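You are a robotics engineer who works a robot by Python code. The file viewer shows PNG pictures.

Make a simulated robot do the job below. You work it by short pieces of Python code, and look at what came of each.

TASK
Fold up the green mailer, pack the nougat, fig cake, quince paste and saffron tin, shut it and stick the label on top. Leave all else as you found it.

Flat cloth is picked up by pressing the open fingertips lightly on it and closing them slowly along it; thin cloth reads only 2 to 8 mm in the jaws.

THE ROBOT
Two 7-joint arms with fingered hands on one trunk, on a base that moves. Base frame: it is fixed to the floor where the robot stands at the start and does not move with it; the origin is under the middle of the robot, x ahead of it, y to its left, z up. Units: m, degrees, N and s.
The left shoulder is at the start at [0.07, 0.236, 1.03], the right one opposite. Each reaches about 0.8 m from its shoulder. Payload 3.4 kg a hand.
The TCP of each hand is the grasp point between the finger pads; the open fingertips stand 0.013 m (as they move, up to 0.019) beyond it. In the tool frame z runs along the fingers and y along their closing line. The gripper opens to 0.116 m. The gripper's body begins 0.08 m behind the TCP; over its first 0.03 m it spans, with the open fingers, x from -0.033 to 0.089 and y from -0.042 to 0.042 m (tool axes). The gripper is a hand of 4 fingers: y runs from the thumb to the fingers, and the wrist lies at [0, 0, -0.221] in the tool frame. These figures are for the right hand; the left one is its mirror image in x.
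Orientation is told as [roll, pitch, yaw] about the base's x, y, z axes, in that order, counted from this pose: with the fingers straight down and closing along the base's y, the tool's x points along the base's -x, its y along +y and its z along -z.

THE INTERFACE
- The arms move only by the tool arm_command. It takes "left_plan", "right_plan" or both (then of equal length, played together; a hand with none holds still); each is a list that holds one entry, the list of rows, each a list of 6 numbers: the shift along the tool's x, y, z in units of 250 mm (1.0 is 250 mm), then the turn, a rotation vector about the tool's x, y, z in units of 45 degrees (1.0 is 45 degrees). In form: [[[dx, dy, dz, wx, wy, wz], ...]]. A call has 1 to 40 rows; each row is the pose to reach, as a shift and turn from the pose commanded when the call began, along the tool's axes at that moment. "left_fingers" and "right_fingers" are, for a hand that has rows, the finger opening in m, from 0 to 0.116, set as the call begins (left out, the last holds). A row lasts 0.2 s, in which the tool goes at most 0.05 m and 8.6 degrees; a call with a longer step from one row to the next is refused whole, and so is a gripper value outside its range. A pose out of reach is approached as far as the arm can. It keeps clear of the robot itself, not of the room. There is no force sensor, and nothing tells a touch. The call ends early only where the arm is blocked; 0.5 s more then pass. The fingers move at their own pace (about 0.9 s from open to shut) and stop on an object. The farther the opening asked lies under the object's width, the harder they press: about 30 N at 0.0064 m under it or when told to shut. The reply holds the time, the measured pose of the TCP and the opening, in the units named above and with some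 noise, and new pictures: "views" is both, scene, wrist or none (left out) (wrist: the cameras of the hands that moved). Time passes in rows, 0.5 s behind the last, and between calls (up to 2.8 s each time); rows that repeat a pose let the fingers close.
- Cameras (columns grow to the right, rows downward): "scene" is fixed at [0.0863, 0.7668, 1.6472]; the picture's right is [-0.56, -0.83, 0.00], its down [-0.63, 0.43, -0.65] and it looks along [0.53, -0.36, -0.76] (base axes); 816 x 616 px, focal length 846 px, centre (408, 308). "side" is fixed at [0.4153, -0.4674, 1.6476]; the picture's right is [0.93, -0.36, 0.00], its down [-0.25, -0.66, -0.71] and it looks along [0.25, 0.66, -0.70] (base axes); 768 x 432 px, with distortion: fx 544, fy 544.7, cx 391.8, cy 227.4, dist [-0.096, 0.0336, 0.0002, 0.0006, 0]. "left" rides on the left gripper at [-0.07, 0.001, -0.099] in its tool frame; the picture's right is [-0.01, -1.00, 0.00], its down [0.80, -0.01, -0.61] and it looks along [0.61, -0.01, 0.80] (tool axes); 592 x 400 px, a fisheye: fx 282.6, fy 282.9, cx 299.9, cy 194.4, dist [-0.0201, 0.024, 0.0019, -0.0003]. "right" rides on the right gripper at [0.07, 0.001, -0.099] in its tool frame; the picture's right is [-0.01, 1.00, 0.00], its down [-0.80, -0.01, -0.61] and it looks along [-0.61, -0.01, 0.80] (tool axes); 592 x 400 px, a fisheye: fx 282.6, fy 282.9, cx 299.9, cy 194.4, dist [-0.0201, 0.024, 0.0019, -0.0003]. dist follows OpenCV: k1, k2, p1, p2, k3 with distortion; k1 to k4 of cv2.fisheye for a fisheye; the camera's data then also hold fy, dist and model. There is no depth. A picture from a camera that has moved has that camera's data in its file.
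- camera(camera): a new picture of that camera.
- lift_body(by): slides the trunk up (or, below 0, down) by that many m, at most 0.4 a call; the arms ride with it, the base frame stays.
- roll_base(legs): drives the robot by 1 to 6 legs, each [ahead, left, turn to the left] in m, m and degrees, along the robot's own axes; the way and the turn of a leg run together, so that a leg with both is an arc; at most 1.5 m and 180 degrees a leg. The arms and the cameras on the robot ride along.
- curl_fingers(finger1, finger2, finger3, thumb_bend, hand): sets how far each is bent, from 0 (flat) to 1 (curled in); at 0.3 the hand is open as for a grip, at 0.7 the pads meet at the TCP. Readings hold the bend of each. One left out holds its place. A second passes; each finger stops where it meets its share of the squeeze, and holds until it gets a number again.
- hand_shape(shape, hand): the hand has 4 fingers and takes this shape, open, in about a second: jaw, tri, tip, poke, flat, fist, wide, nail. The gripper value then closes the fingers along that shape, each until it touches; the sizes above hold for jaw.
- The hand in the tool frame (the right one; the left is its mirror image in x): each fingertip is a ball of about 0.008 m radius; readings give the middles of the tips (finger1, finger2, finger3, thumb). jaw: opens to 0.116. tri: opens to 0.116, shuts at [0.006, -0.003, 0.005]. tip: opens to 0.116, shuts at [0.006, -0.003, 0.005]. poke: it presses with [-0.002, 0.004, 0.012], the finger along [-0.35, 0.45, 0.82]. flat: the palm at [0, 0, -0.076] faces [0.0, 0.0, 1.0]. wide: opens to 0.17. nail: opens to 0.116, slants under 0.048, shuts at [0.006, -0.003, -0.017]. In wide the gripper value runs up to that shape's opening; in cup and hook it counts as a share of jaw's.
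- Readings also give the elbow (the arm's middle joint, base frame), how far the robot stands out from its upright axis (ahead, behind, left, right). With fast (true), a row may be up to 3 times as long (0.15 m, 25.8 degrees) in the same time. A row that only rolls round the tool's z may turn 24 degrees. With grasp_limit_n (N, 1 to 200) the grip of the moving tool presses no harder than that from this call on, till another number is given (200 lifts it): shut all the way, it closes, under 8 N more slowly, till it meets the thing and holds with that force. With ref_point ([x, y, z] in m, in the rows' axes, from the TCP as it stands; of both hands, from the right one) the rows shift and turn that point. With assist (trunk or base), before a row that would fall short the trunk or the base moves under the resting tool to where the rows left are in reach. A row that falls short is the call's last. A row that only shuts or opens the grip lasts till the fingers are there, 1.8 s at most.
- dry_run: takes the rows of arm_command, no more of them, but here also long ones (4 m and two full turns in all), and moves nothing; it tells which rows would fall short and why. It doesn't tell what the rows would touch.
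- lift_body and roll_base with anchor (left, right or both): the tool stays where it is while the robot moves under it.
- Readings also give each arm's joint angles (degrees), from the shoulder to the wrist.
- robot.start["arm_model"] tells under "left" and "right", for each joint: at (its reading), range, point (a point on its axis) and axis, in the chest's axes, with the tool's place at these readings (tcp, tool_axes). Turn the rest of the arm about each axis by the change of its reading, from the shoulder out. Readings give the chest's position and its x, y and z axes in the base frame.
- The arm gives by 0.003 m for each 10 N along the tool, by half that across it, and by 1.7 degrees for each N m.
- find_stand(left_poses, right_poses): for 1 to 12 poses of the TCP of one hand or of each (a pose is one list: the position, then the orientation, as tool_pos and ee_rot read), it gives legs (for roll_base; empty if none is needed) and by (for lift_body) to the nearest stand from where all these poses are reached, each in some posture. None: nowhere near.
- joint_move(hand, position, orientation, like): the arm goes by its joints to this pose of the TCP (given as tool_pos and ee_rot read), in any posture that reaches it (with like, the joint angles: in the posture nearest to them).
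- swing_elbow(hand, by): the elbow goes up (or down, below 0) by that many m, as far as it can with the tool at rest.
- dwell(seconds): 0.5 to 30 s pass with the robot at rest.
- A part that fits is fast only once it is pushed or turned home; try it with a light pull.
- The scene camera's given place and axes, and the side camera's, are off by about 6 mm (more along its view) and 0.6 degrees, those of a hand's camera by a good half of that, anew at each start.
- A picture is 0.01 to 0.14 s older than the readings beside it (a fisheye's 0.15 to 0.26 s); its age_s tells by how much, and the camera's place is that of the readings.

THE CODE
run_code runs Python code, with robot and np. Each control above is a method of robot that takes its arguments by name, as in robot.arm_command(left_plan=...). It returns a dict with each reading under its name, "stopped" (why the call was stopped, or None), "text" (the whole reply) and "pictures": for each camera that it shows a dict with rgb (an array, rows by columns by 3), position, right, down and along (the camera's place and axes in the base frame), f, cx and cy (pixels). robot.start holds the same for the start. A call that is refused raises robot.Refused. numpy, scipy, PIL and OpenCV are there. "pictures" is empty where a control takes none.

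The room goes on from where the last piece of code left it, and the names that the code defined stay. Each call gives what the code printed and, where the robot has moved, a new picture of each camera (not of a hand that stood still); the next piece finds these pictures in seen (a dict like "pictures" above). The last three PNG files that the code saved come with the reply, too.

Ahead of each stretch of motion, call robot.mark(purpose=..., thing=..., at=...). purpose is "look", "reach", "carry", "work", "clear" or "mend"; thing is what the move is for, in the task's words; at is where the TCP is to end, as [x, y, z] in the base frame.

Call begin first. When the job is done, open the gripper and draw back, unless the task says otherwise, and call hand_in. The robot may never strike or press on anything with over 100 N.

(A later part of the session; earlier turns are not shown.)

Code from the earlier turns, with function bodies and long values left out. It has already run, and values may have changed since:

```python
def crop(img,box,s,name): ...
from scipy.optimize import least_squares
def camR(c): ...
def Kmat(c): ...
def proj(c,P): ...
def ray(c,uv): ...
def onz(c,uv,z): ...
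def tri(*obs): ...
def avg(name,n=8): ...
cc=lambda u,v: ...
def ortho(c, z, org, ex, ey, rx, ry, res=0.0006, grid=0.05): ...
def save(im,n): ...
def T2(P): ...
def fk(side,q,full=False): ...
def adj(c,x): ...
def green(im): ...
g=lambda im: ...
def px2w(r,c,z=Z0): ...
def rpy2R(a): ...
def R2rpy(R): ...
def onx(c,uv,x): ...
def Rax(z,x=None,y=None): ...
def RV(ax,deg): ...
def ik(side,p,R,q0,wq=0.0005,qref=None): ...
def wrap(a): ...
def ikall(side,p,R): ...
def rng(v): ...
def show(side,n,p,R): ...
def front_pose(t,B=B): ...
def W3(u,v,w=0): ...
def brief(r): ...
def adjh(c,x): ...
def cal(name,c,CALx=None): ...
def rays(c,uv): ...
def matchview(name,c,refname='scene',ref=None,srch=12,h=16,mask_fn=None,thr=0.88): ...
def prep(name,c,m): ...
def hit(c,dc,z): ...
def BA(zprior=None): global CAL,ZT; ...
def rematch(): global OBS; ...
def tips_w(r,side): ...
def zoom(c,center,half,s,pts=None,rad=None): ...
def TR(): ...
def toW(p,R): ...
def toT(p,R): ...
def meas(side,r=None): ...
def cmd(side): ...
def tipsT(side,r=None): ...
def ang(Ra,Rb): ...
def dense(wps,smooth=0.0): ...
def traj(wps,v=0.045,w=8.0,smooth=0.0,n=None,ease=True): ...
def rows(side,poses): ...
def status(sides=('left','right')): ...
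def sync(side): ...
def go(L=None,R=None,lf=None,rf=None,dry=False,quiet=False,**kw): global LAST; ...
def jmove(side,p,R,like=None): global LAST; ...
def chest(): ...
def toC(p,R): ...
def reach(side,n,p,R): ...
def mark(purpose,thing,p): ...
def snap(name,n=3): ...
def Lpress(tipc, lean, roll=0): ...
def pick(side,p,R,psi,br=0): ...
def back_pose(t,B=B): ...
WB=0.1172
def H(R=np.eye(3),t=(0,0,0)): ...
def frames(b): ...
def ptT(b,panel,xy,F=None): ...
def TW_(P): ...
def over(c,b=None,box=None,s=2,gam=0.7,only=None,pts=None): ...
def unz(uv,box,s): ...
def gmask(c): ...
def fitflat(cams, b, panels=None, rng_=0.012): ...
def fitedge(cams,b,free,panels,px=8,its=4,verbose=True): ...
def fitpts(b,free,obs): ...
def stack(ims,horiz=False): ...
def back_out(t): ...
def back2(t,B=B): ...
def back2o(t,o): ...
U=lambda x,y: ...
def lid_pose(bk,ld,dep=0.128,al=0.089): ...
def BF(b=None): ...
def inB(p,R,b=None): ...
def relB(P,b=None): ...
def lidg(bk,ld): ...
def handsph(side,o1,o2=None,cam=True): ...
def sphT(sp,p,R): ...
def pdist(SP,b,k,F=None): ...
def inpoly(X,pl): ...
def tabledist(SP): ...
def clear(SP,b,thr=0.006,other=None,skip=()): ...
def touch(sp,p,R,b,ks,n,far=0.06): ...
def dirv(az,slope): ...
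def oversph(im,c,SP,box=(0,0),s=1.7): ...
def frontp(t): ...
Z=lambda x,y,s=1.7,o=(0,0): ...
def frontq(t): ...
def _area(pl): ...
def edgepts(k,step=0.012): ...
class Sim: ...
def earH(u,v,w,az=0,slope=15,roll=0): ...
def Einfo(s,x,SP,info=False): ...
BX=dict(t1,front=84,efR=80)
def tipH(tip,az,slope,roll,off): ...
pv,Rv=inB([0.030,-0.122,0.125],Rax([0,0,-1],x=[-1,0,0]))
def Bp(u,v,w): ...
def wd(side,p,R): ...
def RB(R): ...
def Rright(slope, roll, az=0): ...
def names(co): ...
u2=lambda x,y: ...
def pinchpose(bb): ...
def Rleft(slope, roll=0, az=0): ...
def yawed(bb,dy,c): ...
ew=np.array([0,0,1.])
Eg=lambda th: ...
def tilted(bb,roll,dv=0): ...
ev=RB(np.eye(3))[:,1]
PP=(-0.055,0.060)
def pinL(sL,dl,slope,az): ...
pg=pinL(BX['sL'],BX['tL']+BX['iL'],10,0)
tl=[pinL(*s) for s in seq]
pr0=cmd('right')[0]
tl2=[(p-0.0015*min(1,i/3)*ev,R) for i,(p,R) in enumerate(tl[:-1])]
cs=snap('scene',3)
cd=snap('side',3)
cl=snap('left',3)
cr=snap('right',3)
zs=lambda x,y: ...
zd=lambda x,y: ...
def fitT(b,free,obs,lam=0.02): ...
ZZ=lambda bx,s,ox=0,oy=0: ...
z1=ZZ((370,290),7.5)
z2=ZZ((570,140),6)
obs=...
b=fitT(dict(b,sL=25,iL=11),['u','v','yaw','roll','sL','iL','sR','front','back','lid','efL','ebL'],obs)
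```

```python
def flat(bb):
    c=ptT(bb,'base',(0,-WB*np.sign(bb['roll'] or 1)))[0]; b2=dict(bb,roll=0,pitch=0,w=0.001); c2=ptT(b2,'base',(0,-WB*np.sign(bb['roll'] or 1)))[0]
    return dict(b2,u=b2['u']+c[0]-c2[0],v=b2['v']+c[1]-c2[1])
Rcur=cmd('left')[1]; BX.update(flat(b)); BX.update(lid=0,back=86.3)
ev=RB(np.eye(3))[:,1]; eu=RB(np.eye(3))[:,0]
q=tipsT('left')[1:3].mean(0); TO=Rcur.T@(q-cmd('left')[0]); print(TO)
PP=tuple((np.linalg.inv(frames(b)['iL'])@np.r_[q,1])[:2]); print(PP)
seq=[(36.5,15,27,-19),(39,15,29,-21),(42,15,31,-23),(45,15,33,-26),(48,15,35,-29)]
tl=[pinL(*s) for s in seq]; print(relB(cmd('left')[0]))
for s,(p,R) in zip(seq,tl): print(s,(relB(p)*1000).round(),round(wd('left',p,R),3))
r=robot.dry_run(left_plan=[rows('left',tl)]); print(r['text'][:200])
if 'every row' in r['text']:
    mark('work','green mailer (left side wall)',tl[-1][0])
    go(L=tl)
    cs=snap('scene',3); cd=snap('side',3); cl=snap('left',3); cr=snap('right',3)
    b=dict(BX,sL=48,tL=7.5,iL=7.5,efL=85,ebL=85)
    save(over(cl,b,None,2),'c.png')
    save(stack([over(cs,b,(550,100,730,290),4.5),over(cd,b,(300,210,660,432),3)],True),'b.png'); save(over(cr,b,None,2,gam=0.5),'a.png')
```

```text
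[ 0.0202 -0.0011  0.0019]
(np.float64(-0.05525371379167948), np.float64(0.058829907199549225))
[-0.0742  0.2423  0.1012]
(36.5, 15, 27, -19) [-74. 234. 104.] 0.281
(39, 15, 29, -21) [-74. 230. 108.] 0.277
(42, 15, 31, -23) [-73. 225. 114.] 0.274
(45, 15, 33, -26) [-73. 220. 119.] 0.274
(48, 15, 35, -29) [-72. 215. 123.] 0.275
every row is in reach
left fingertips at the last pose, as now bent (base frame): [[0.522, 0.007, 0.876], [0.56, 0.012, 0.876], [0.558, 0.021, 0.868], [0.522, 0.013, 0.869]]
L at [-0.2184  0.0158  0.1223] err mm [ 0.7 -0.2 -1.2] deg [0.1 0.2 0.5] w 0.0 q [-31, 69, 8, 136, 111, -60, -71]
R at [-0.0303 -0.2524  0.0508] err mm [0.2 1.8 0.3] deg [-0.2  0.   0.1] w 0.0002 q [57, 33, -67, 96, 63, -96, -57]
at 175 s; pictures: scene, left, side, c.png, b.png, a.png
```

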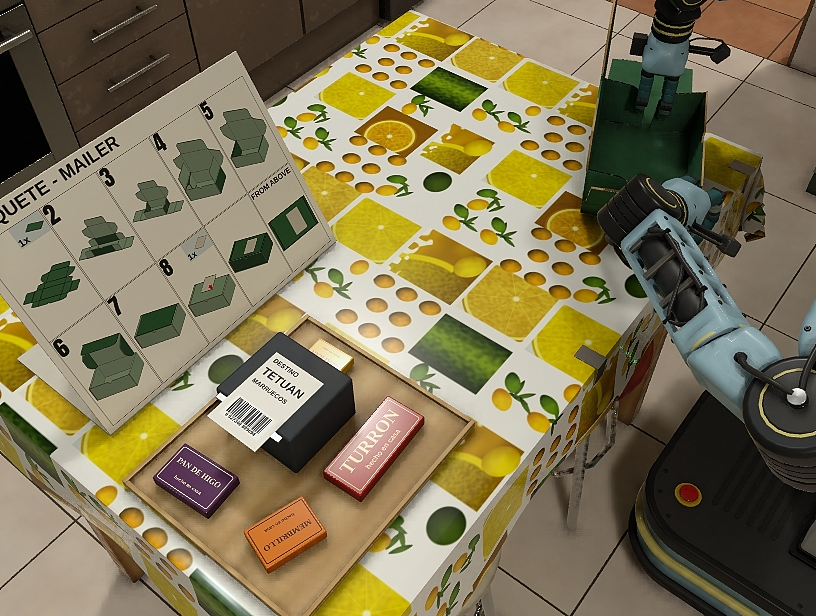

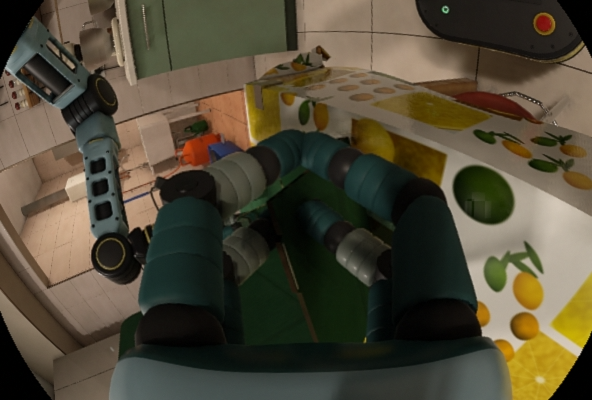

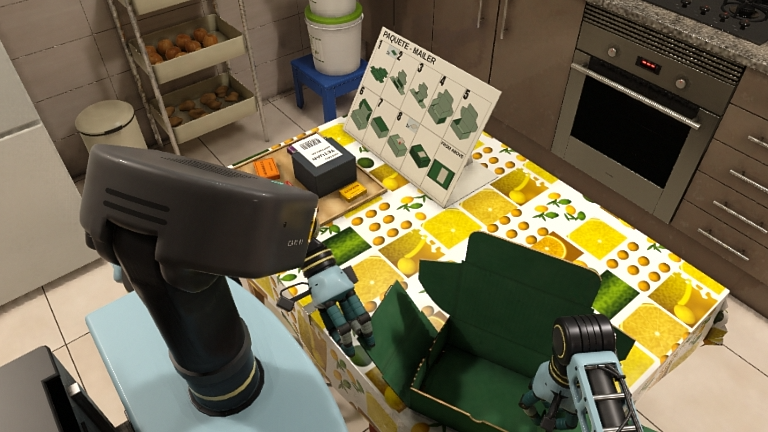

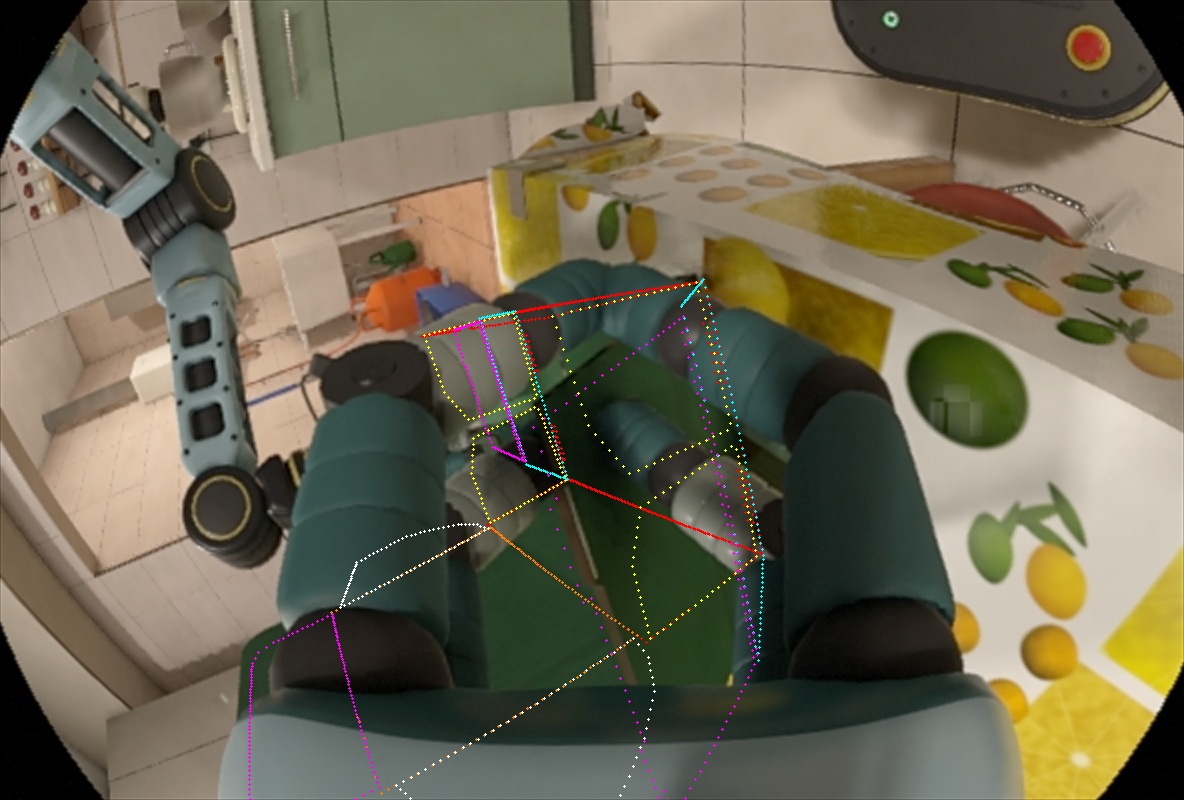

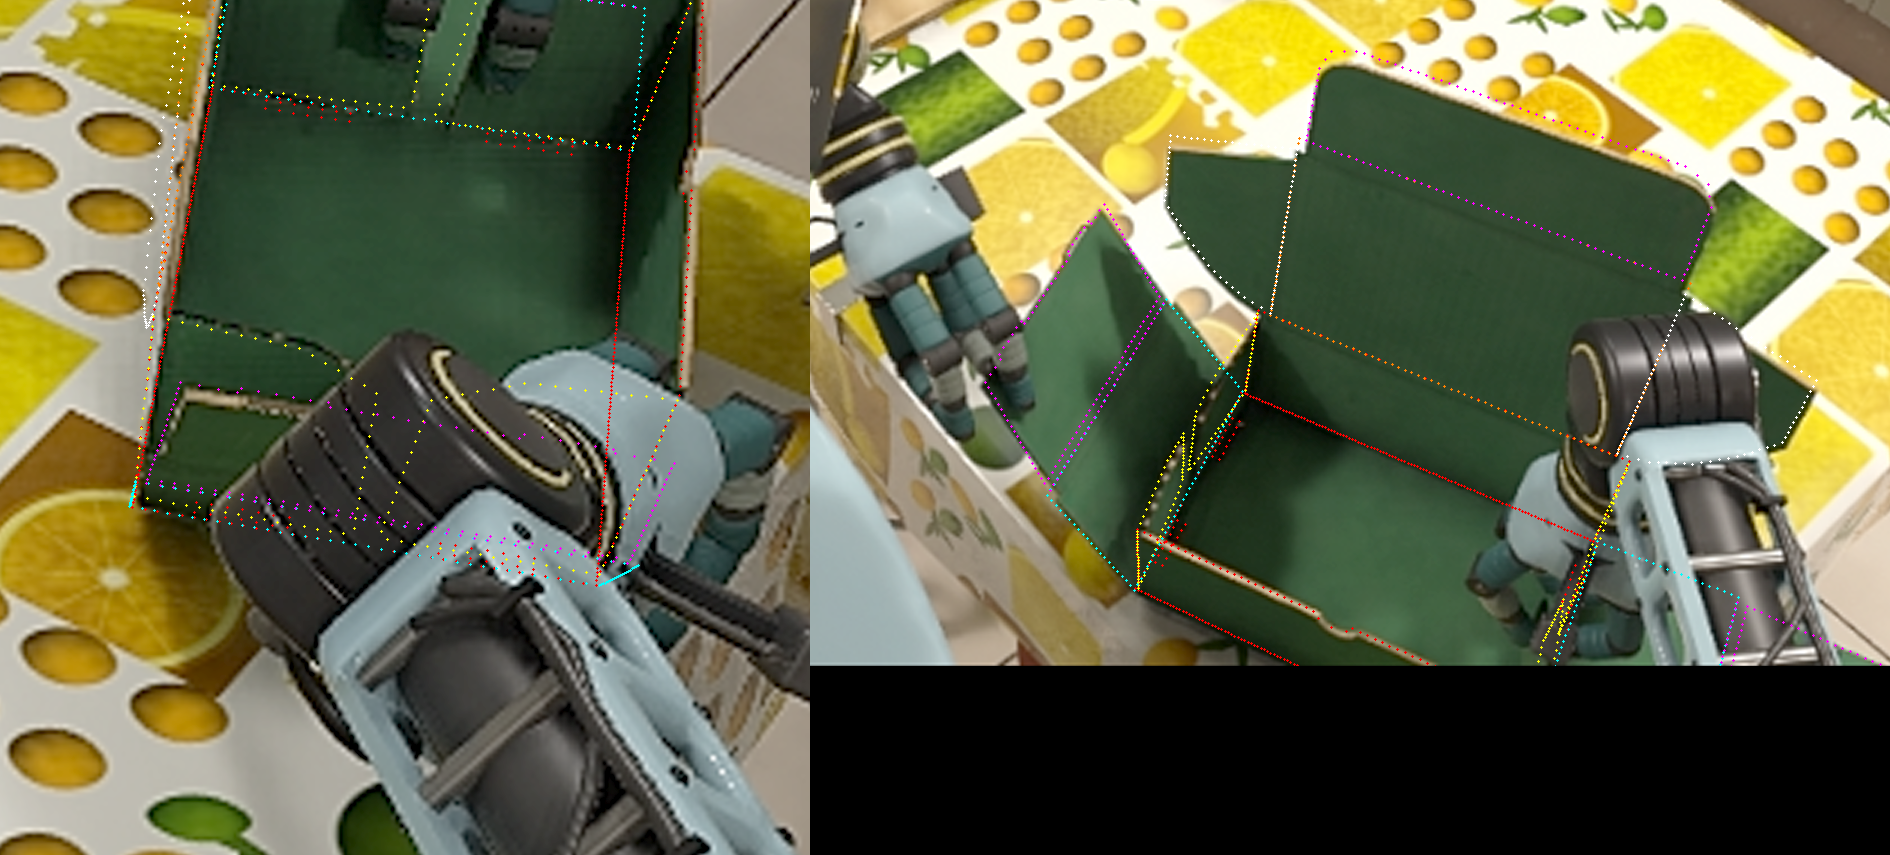

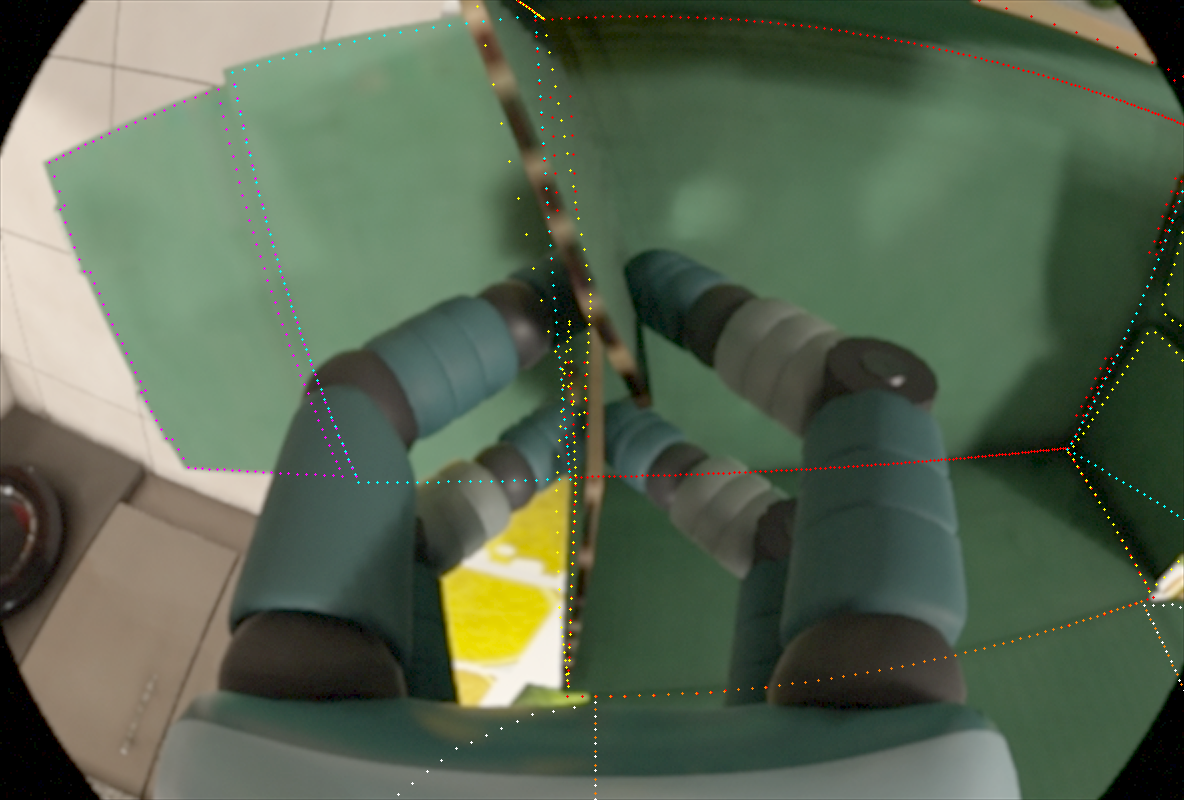

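```python
b=fitedge([cs,cd,cr],b,['u','v','yaw','back','lid','sR'],['sR','iR','lid','tuck','wL','wR'],px=7)
BX.update({k:b[k] for k in('u','v','yaw','back','lid','sR','sL','tL','iL','efL','ebL')}); BX.update(efR=104,ebR=98)
ev=RB(np.eye(3))[:,1]; eu=RB(np.eye(3))[:,0]
spA=handsph('left',0.098,0.008); AO=np.array([0.019,-0.012,0.004])
def onwall(sL,dl,ua,r,slope,az):
    bb=dict(BX,sL=sL,tL=dl/2,iL=dl/2); R=Rleft(slope,0,az)
    k,xy=('iL',(ua,r-0.091,-0.009)) if r>0.088 else ('sL',(ua,r,-0.009))
    return ptT(bb,k,xy)[0]-R@AO,R
def poseA(v,w,s,u=-0.002): R=Rleft(s,0,0); return Bp(u+0.019,v,w)-R@AO,R
w2=[cmd('left'),onwall(53,13,-0.055,0.148,30,-24),onwall(62,13,-0.048,0.146,20,-14),onwall(72,13,-0.025,0.145,10,-5),onwall(82,13,0.0,0.143,2,0),onwall(87,10,0.017,0.115,0,0),poseA(0.1295,0.084,0)]
w3=[w2[-1],poseA(0.130,0.088,20),poseA(0.129,0.083,45),poseA(0.128,0.068,70),poseA(0.1275,0.046,90)]
S=Sim(dict(BX),['sL','tL','iL'],rest=dict(sL=26,tL=1,iL=1),mx=dict(sL=48,tL=8,iL=8),lim=dict(sL=90.5),floor=['iL'])
SR=sphT(handsph('right',0.0),*meas('right'))
S.run(spA,w2,every=5,ds=0.004,other=SR); print(); S.run(spA,w3,every=5,ds=0.004,other=SR)
t2=traj(w2,v=0.014,w=6,smooth=0.004); t3=traj(w3,v=0.010,w=6,smooth=0.003); print(len(t2),len(t3),[round(wd('left',*x),3) for x in t2+t3])
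r=robot.dry_run(left_plan=[rows('left',(t2+t3)[:40])]); print(r['text'][:300])
```

```text
{'u': -0.07, 'v': -0.156, 'yaw': 23.7, 'back': 84.5, 'lid': 3.9, 'sR': 2.5} n 67 mad px 0.27
0 [-69 216 126] {'sL': 49, 'tL': 7, 'iL': 7} {'iL': (32, 2.7, [-51, 54]), 'gap_iL': 130.0} 
5 [-73 206 136] {'sL': 55, 'tL': 6, 'iL': 5} {'iL': (32, 1.2, [-55, 57]), 'gap_iL': 138.0} 
10 [-69 195 141] {'sL': 60, 'tL': 6, 'iL': 5} {'iL': (32, 1.2, [-51, 56]), 'gap_iL': 144.0} 
15 [-63 183 146] {'sL': 65, 'tL': 6, 'iL': 5} {'iL': (32, 1.2, [-44, 55]), 'gap_iL': 149.0} 
20 [-50 169 151] {'sL': 70, 'tL': 6, 'iL': 5} {'iL': (32, 1.2, [-32, 55]), 'gap_iL': 154.0} 
25 [-37 155 154] {'sL': 76, 'tL': 5, 'iL': 5} {'iL': (32, 1.2, [-18, 54]), 'gap_iL': 157.0} 
30 [-23 141 155] {'sL': 81, 'tL': 5, 'iL': 5} {'iL': (32, 1.2, [-4, 53]), 'gap_iL': 159.0} 
35 [-12 135 144] {'sL': 85, 'tL': 5, 'iL': 4} {'iL': (48, 1.3, [-31, 41]), 'gap_iL': 159.0} 
40 [ -2 132 128] {'sL': 88, 'tL': 4, 'iL': 3} {'iL': (48, 1.5, [-21, 24]), 'gap_iL': 160.0} 
45 [ -2 133 108] {'sL': 88, 'tL': 2, 'iL': 2} {'iL': (48, 1.8, [-21, 5]), 'gap_iL': 160.0} 
48 [ -2 133  96] {'sL': 88, 'tL': 2, 'iL': 1} {'sL': (48, 0.9, [-21, 85]), 'tL': (48, 0.9, [-21, -1]), 'gap_iL': 160.0} 

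0 [ -2 133  96] {'sL': 88, 'tL': 2, 'iL': 2} {'sL': (32, 0.7, [17, 85]), 'tL': (32, 0.7, [17, 0]), 'iL': (16, 0.3, [-21, 61]), 'gap_iL': 160.0} 
5 [ -2 132  98] {'sL': 88, 'tL': 6, 'iL': 5} {'iL': (0, 1.1, [17, 61]), 'gap_iL': 159.0} 
10 [ -2 130 100] {'sL': 91, 'tL': 7, 'iL': 6} {'iL': (16, 1.4, [-21, 61]), 'gap_iL': 158.0} 
15 [ -2 129 100] {'sL': 91, 'tL': 10, 'iL': 9} {'iL': (0, 2.3, [17, 59]), 'gap_iL': 155.0} 
20 [ -2 127  98] {'sL': 91, 'tL': 17, 'iL': 11} {'iL': (16, 3.0, [-21, 56]), 'gap_iL': 150.0} 
25 [ -2 125  96] {'sL': 91, 'tL': 26, 'iL': 12} {'iL': (0, 2.7, [17, 53]), 'gap_iL': 143.0} {'efL': (2.5, 48), 'ebL': (2.9, 32)}
30 [ -2 123  94] {'sL': 91, 'tL': 36, 'iL': 13} {'iL': (0, 3.2, [17, 51]), 'gap_iL': 134.0} {'efL': (1.1, 48), 'ebL': (1.4, 32)}
35 [ -2 122  88] {'sL': 91, 'tL': 51, 'iL': 12} {'iL': (0, 3.0, [17, 47]), 'gap_iL': 119.0} {'efL': (-1.4, 48), 'ebL': (-1.5, 32)}
40 [ -2 120  83] {'sL': 91, 'tL': 65, 'iL': 12} {'iL': (0, 3.1, [17, 46]), 'gap_iL': 101.0} {'efL': (-2.0, 48), 'ebL': (-2.5, 32)}
45 [ -2 119  77] {'sL': 89, 'tL': 81, 'iL': 12} {'sL': (48, 0.1, [-21, 69]), 'iL': (0, 3.0, [17, 48]), 'gap_iL': 83.0} {'efL': (-2.5, 48), 'ebL': (-2.9, 32)}
50 [ -2 117  69] {'sL': 89, 'tL': 96, 'iL': 12} {'sL': (32, 1.2, [17, 61]), 'iL': (16, 2.8, [-21, 51]), 'gap_iL': 63.0} {'efL': (-2.6, 48), 'ebL': (-3.0, 32)}
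55 [ -2 116  60] {'sL': 89, 'tL': 110, 'iL': 12} {'sL': (48, 2.1, [-21, 53]), 'iL': (0, 2.5, [17, 57]), 'gap_iL': 46.0} {'efL': (-2.7, 48), 'ebL': (-3.1, 32)}
60 [ -2 115  50] {'sL': 90, 'tL': 121, 'iL': 12} {'sL': (32, 2.9, [17, 45]), 'iL': (16, 2.2, [-21, 66]), 'gap_iL': 34.0} {'efL': (-2.9, 48), 'ebL': (-3.4, 32)}
15 17 [np.float64(0.27), np.float64(0.262), np.float64(0.261), np.float64(0.259), np.float64(0.262), np.float64(0.267), np.float64(0.272), np.float64(0.282), np.float64(0.291), np.float64(0.304), np.float64(0.32), np.float64(0.334), np.float64(0.345), np.float64(0.355), np.float64(0.36), np.float64(0.351), np.float64(0.334), np.float64(0.318), np.float64(0.304), np.float64(0.294), np.float64(0.286), np.float64(0.281), np.float64(0.278), np.float64(0.279), np.float64(0.283), np.float64(0.29), np.float64(0.3), np.float64(0.312), np.float64(0.327), np.float64(0.343), np.float64(0.361), np.float64(0.37)]
every row is in reach
left fingertips at the last pose, as now bent (base frame): [[0.646, -0.033, 0.797], [0.676, -0.01, 0.795], [0.667, 0.0, 0.797], [0.64, -0.025, 0.798]]
at 175 s; pictures: scene, side
```

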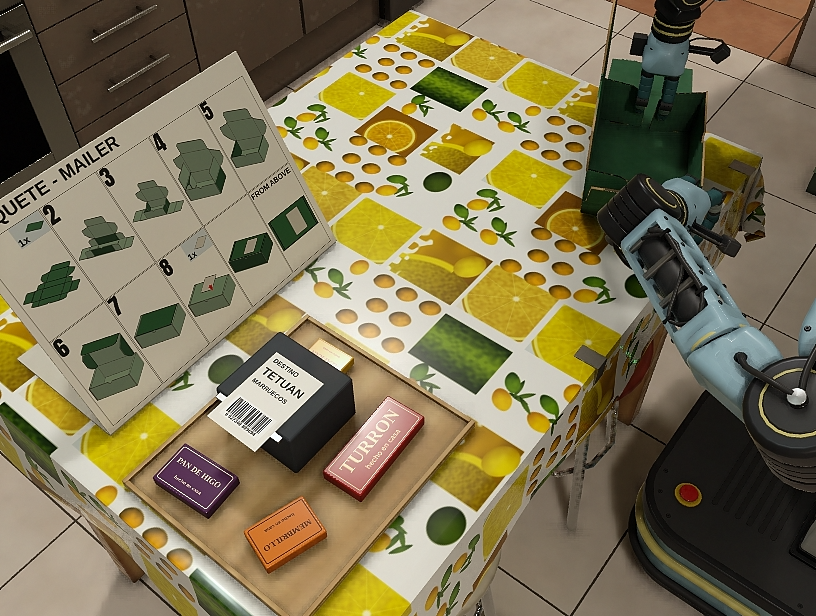

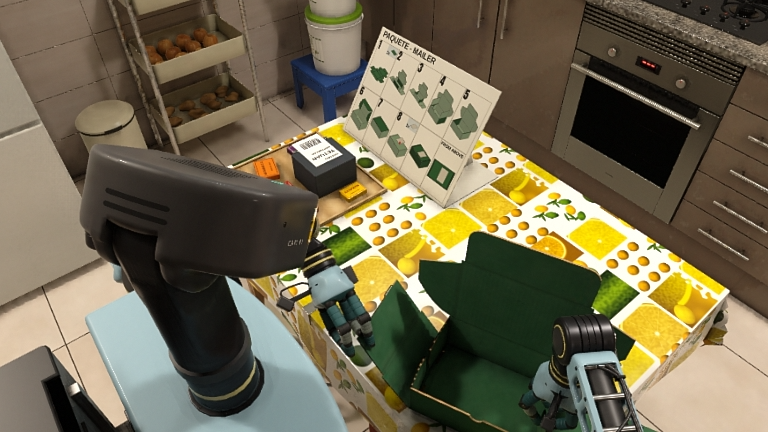

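```python
mark('work','green mailer (left side wall)',t2[-1][0])
LAST=robot.curl_fingers(finger1=0.36,finger2=0.36,finger3=0.675,thumb_bend=0.675,hand='left'); print(LAST['left_bend'],LAST['left_fingertips'])
w2[-1]=poseA(0.131,0.084,0)
t2=traj(w2,v=0.013,w=6,smooth=0.004)
go(L=t2); print((np.array([relB(t) for t in tipsT('left')])*1000).round(1))
cs=snap('scene',3); cd=snap('side',3); cl=snap('left',3); cr=snap('right',3)
b=dict(BX,sL=87,tL=2,iL=2,efL=89,ebL=89)
save(over(cl,b,None,2),'c.png')
save(stack([over(cs,b,(550,60,730,250),4.5),over(cd,b,(300,210,660,432),3)],True),'b.png'); save(over(cr,b,None,2,gam=0.5),'a.png')
```

```text
[0.4, 0.38, 0.68, 0.67] [[-0.0187, 0.0521, 0.0062], [0.0189, 0.0529, 0.0075], [0.0201, -0.0106, 0.0042], [-0.0187, -0.0121, 0.004]]
L at [-0.1247 -0.0317  0.096 ] err mm [1.4 1.5 0. ] deg [-0.1 -0.1 -0.1] w 0.0595 q [-26, 29, -5, 115, 118, -50, -97]
R at [-0.03   -0.2533  0.0513] err mm [0.4 1.  0.8] deg [0.  0.  0.1] w 0.0 q [57, 33, -67, 96, 63, -95, -57]
[[-18.8 129.9 153.1]
 [ 19.2 129.6 151.5]
 [ 19.2 130.7  86.9]
 [-18.9 129.7  79.3]]
at 179 s; pictures: scene, left, side, c.png, b.png, a.png
```

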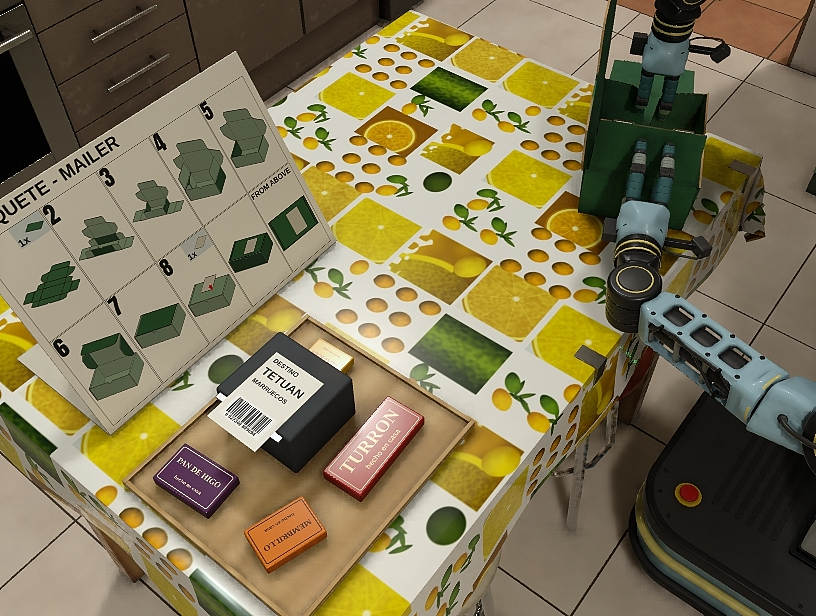

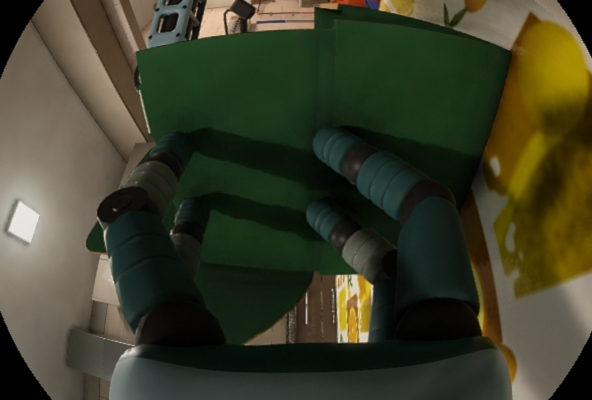

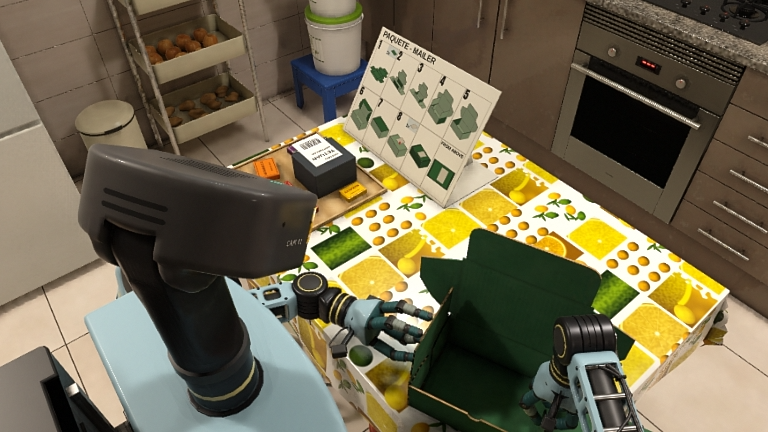

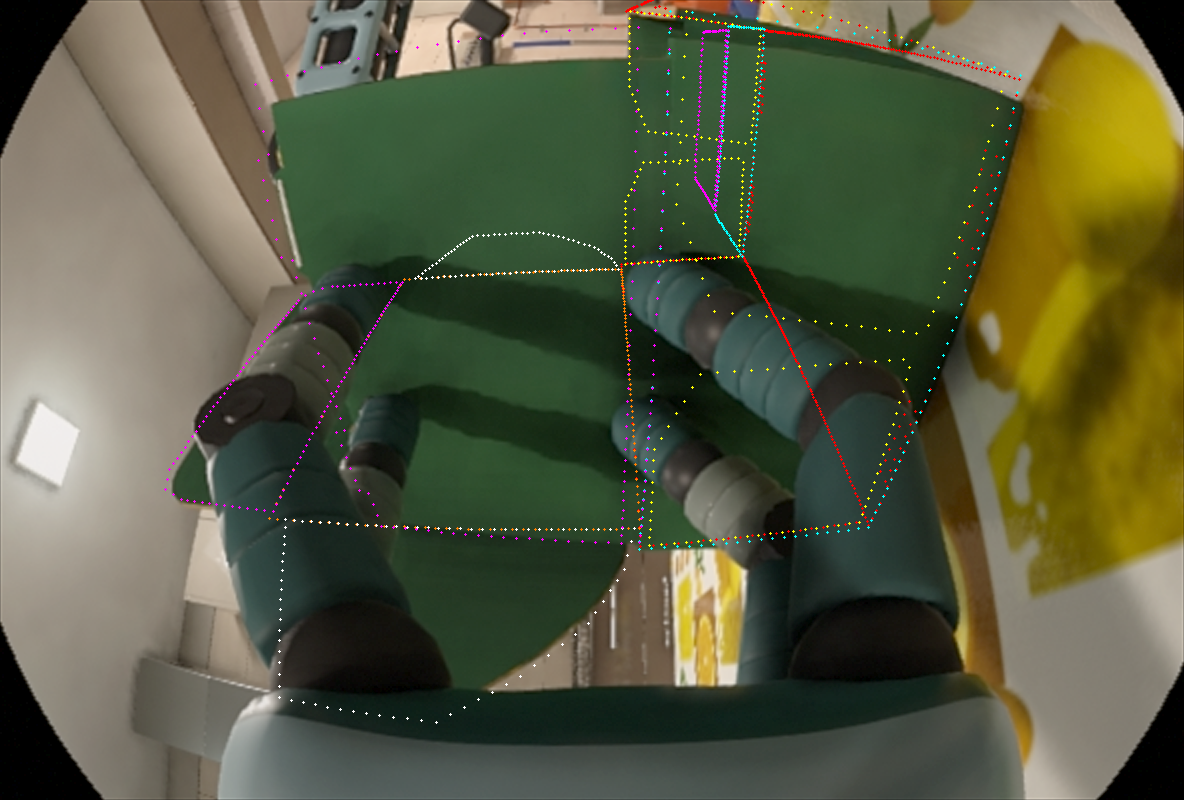

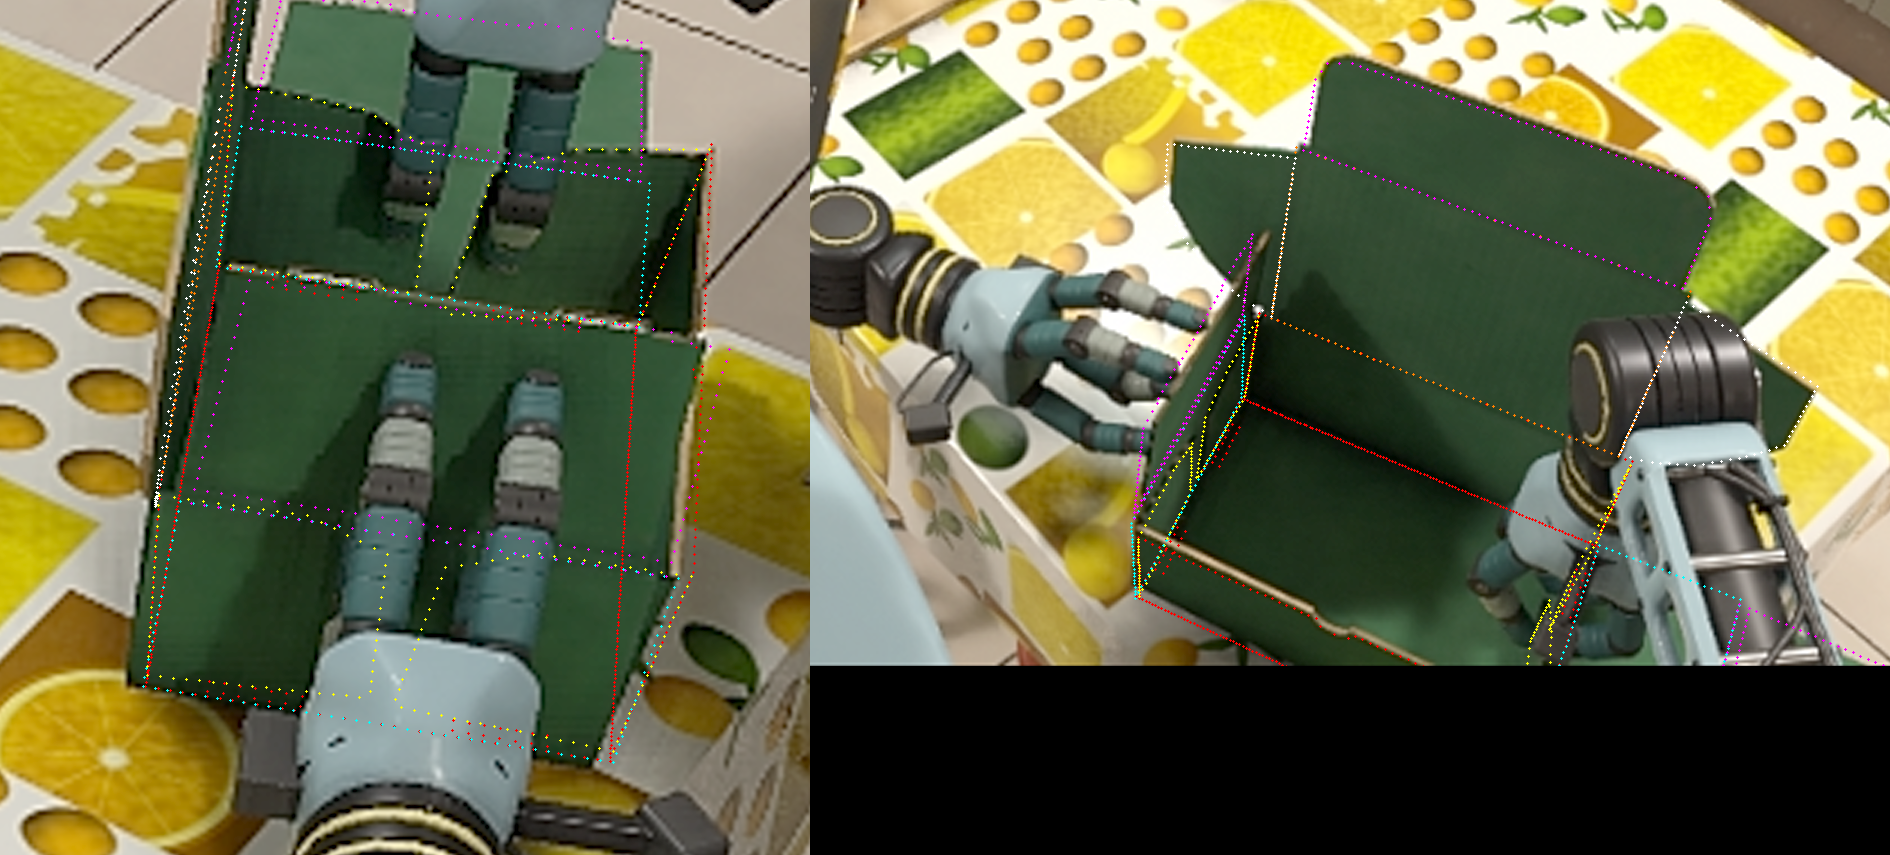

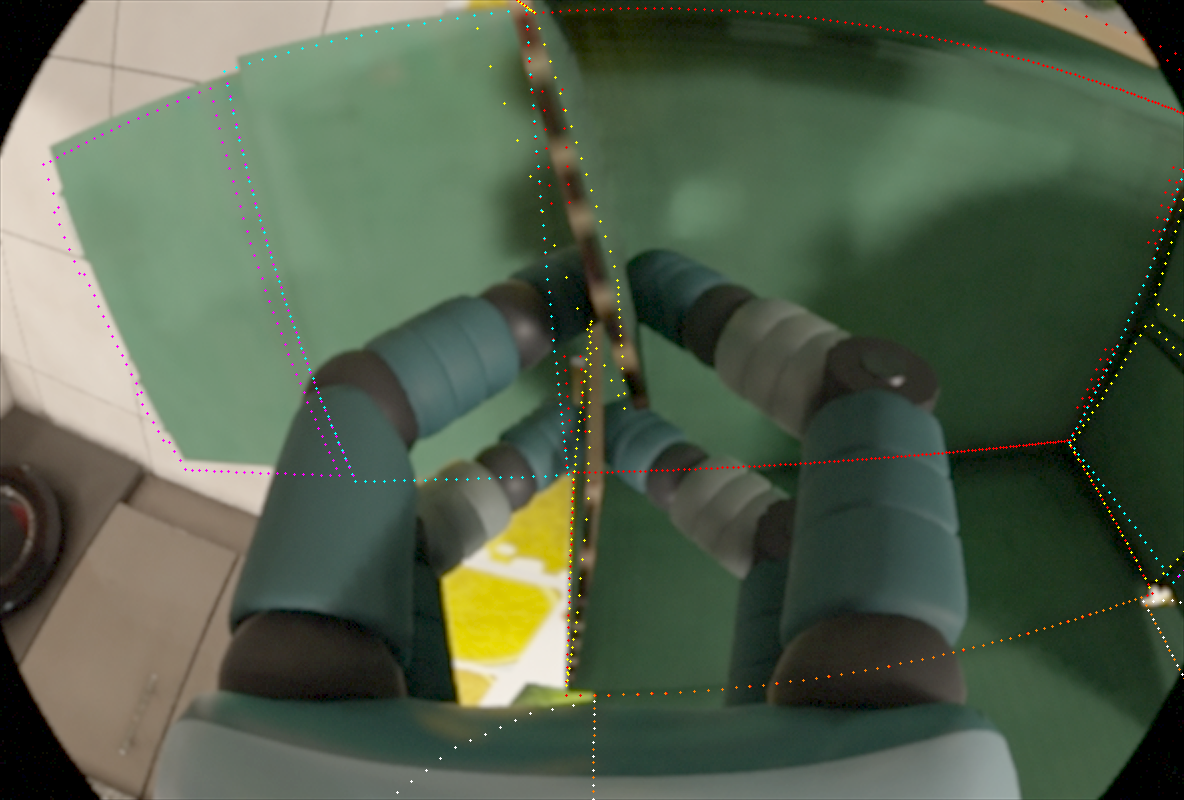

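```python
zs=ZZ((550,60),4.5); zd=ZZ((300,210),3,810)
obs=[(cs,'sL',(0.0775,0,-0.001),zs(128,686)),(cs,'sL',(-0.0775,0,-0.001),zs(594,768)),(cs,'iL',(0.0705,0.0815),zs(226,268)),(cs,'iL',(-0.0705,0.0815),zs(703,343)),(cs,'front',(-0.083,0.115),zs(675,577)),(cs,'front',(-0.083,-0.115),zs(708,153)),
(cl,'sL',(-0.0775,0,-0.001),u2(1022,101)),(cl,'sL',(-0.0775,0.085),u2(668,38)),(cl,'iL',(-0.0705,0.0815),u2(273,103)),(cl,'front',(-0.083,0.115,-0.001),u2(629,14)),
(cr,'sR',(-0.0775,-0.085),u2(238,58)),(cr,'iR',(-0.0705,-0.0815),u2(51,147)),(cr,'iR',(0.0705,-0.0815),u2(186,459)),(cd,'wL',(0.116,0.075),zd(1173,142)),(cd,'wR',(0.116,-0.075),zd(1817,388)),(cd,'front',(-0.083,0.115),zd(1137,524)),(cd,'iL',(0.0705,0.0815),zd(1268,234))]
b=fitT(dict(b,lid=0),['u','v','yaw','sL','iL','sR','front','back'],obs)
print((np.array([(np.linalg.inv(frames(b)['base'])@np.r_[t,1])[:3] for t in tipsT('left')])*1000).round(1))
print([ (k,ptT(b,k,(s*0.078,0.047))[0,2].round(4)) for k,s in(('ebL',1),('efL',-1))])
```

```text
{'u': -0.0683, 'v': -0.1532, 'yaw': 22.4, 'sL': 88.5, 'iL': 3.4, 'sR': 1.4, 'front': 86.5, 'back': 87.0} res [-0.5 -0.2  0.2  0.2  1.7 -1.5  1.6 -1.4 -0.8 -0.2  0.  -0.7  2.8 -0.   0.8  0.4 -1.1 -0.2 25.  -0.1 -0.8  0.9  0.2  0.3 -0.5 -0.9 -0.2 -1.8 -0.1  0.6 -0.
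  0.3  0.4 -0.4]
[[-24.5 127.5 152.1]
 [ 13.5 128.1 150.5]
 [ 13.5 129.2  85.9]
 [-24.7 127.3  78.3]]
[('ebL', np.float64(0.0813)), ('efL', np.float64(0.0817))]
at 179 s; pictures: none, as the robot has not moved
```

```python
BX.update(b); ev=RB(np.eye(3))[:,1]; eu=RB(np.eye(3))[:,0]
print(LAST['left_fingertips'])
AO=np.array([0.019,-0.0105,0.004])
w3=[cmd('left'),poseA(0.130,0.088,20),poseA(0.129,0.083,45),poseA(0.128,0.068,70),poseA(0.1275,0.048,90)]
t3=traj(w3,v=0.008,w=5.5,smooth=0.003); print(len(t3))
r=robot.dry_run(left_plan=[rows('left',t3)]); print(r['text'][:100])
if 'every row' in r['text']:
    mark('work','green mailer (left inner wall)',t3[-1][0])
    go(L=t3); print((np.array([relB(t) for t in tipsT('left')])*1000).round(1))
    cs=snap('scene',3); cd=snap('side',3); cl=snap('left',3); cr=snap('right',3)
    b=dict(BX,sL=90,tL=75,iL=55,efL=90,ebL=90)
    save(over(cl,b,None,2,gam=0.55),'c.png')
    save(stack([over(cs,b,(550,60,730,250),4.5),over(cd,b,(300,210,660,432),3)],True),'b.png'); save(over(cr,b,None,2,gam=0.5),'a.png')
```

```text
[[-0.0186, 0.0571, 0.0061], [0.0194, 0.0555, 0.0063], [0.0193, -0.0091, 0.005], [-0.0189, -0.0167, 0.0061]]
18
every row is in reach
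left fingertips at the last pose, as now bent (base frame): [[0.681, -0.066, 0
!! stopped in row 18 (left hand): the arm was blocked; the commanded pose is now the measured one ['stopped in row 18 (left hand): the arm was blocked; the commanded pose is now the measured one']
L at [-0.115  -0.042   0.0873] err mm [-0.3  3.8 35.3] deg [-10.8  -3.2  -0.6] w 0.0385 q [35, 33, -47, 122, 55, -103, -4]
R at [-0.0314 -0.2554  0.0509] err mm [-1.  -1.2  0.4] deg [ 0.  -0.1 -0.1] w 0.0 q [57, 33, -67, 96, 63, -95, -57]
Traceback (most recent call last):
  File "code116", line 9, in <module>
    go(L=t3); print((np.array([relB(t) for t in tipsT('left')])*1000).round(1))
    ~~^^^^^^
RuntimeError: stopped
at 183 s; pictures: scene, left, side
```

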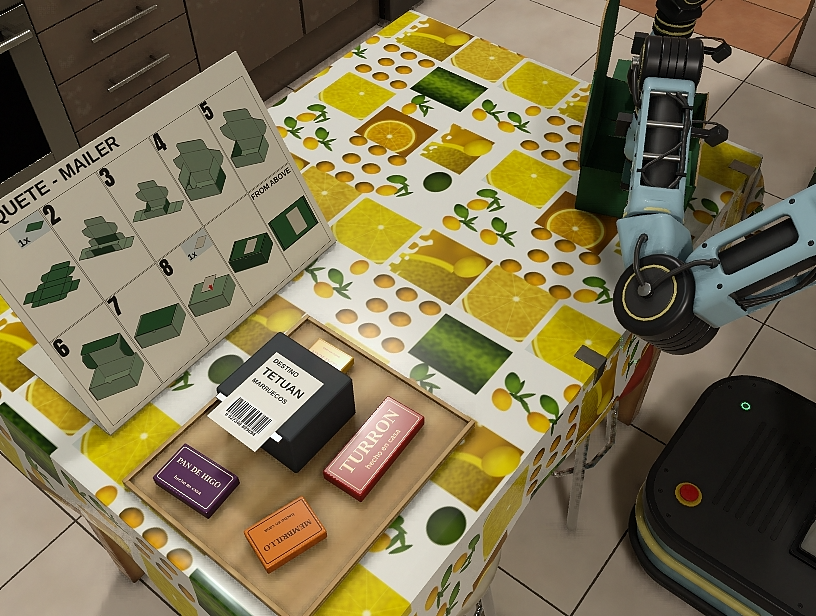

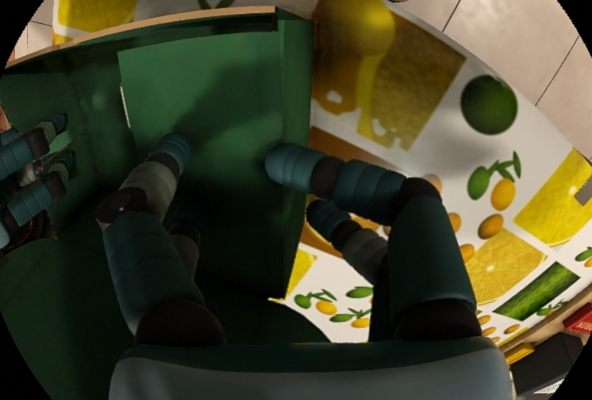

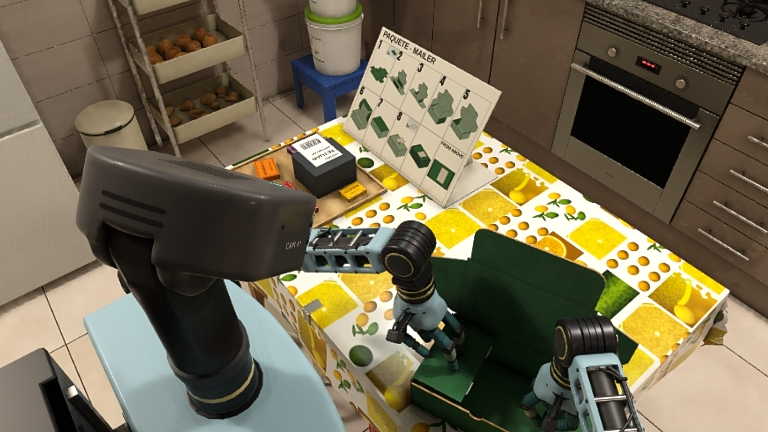

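```python
print(LAST['text'][:600]); sync('left'); print(LAST['left_bend'],LAST['left_fingertips'])
print((np.array([relB(t) for t in tipsT('left')])*1000).round(1)); print(relB(meas('left')[0]),(RB(np.eye(3)).T@meas('left')[1]).round(2))
cs=snap('scene',3); cd=snap('side',3); cl=snap('left',3); cr=snap('right',3)
b=dict(BX,sL=90,tL=55,iL=45,efL=90,ebL=90)
save(over(cl,b,None,2,gam=0.55),'c.png')
save(stack([over(cs,b,(550,60,730,250),4.5),over(cd,b,(300,210,660,432),3)],True),'b.png'); save(over(cr,b,None,2,gam=0.5),'a.png')
```

```text
clock: 183.3
left_tool_pos: [0.657, -0.007, 0.8376]
left_ee_rot: [11.2, -1.1, -140.4]
left_gripper_width: 0.0385
left_shape: fingers
left_bend: [0.36, 0.38, 0.69, 0.89]
left_fingertips: [[-0.0196, 0.0574, 0.0062], [0.0184, 0.054, 0.0063], [0.0187, -0.0084, 0.0041], [-0.0186, 0.0049, -0.0063]]
left_joint angles: [34.6, 33.1, -46.8, 121.9, 54.7, -103.3, -4.2]
left_elbow: [0.4174, 0.2167, 0.9429]
right_tool_pos: [0.8022, -0.1844, 0.8012]
right_ee_rot: [0.0, -0.1, 40.0]
right_gripper_width: 0.0
right_shape: fingers
right_bend: [0.67, 0.71, 0.71, 0.75]
right_fingertips: [[0.0196, 0.0137, 0.0036], [
[0.36, 0.38, 0.69, 0.89] [[-0.0196, 0.0574, 0.0062], [0.0184, 0.054, 0.0063], [0.0187, -0.0084, 0.0041], [-0.0186, 0.0049, -0.0063]]
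[[-21.   63.4  92.7]
 [ 17.   66.2  91.3]
 [ 17.8 127.9  81.3]
 [-19.4 117.3  94.8]]
[-0.0009  0.1206  0.0873] [[ 1.   -0.01 -0.02]
 [-0.01 -0.98 -0.19]
 [-0.02  0.19 -0.98]]
at 183 s; pictures: c.png, b.png, a.png
```

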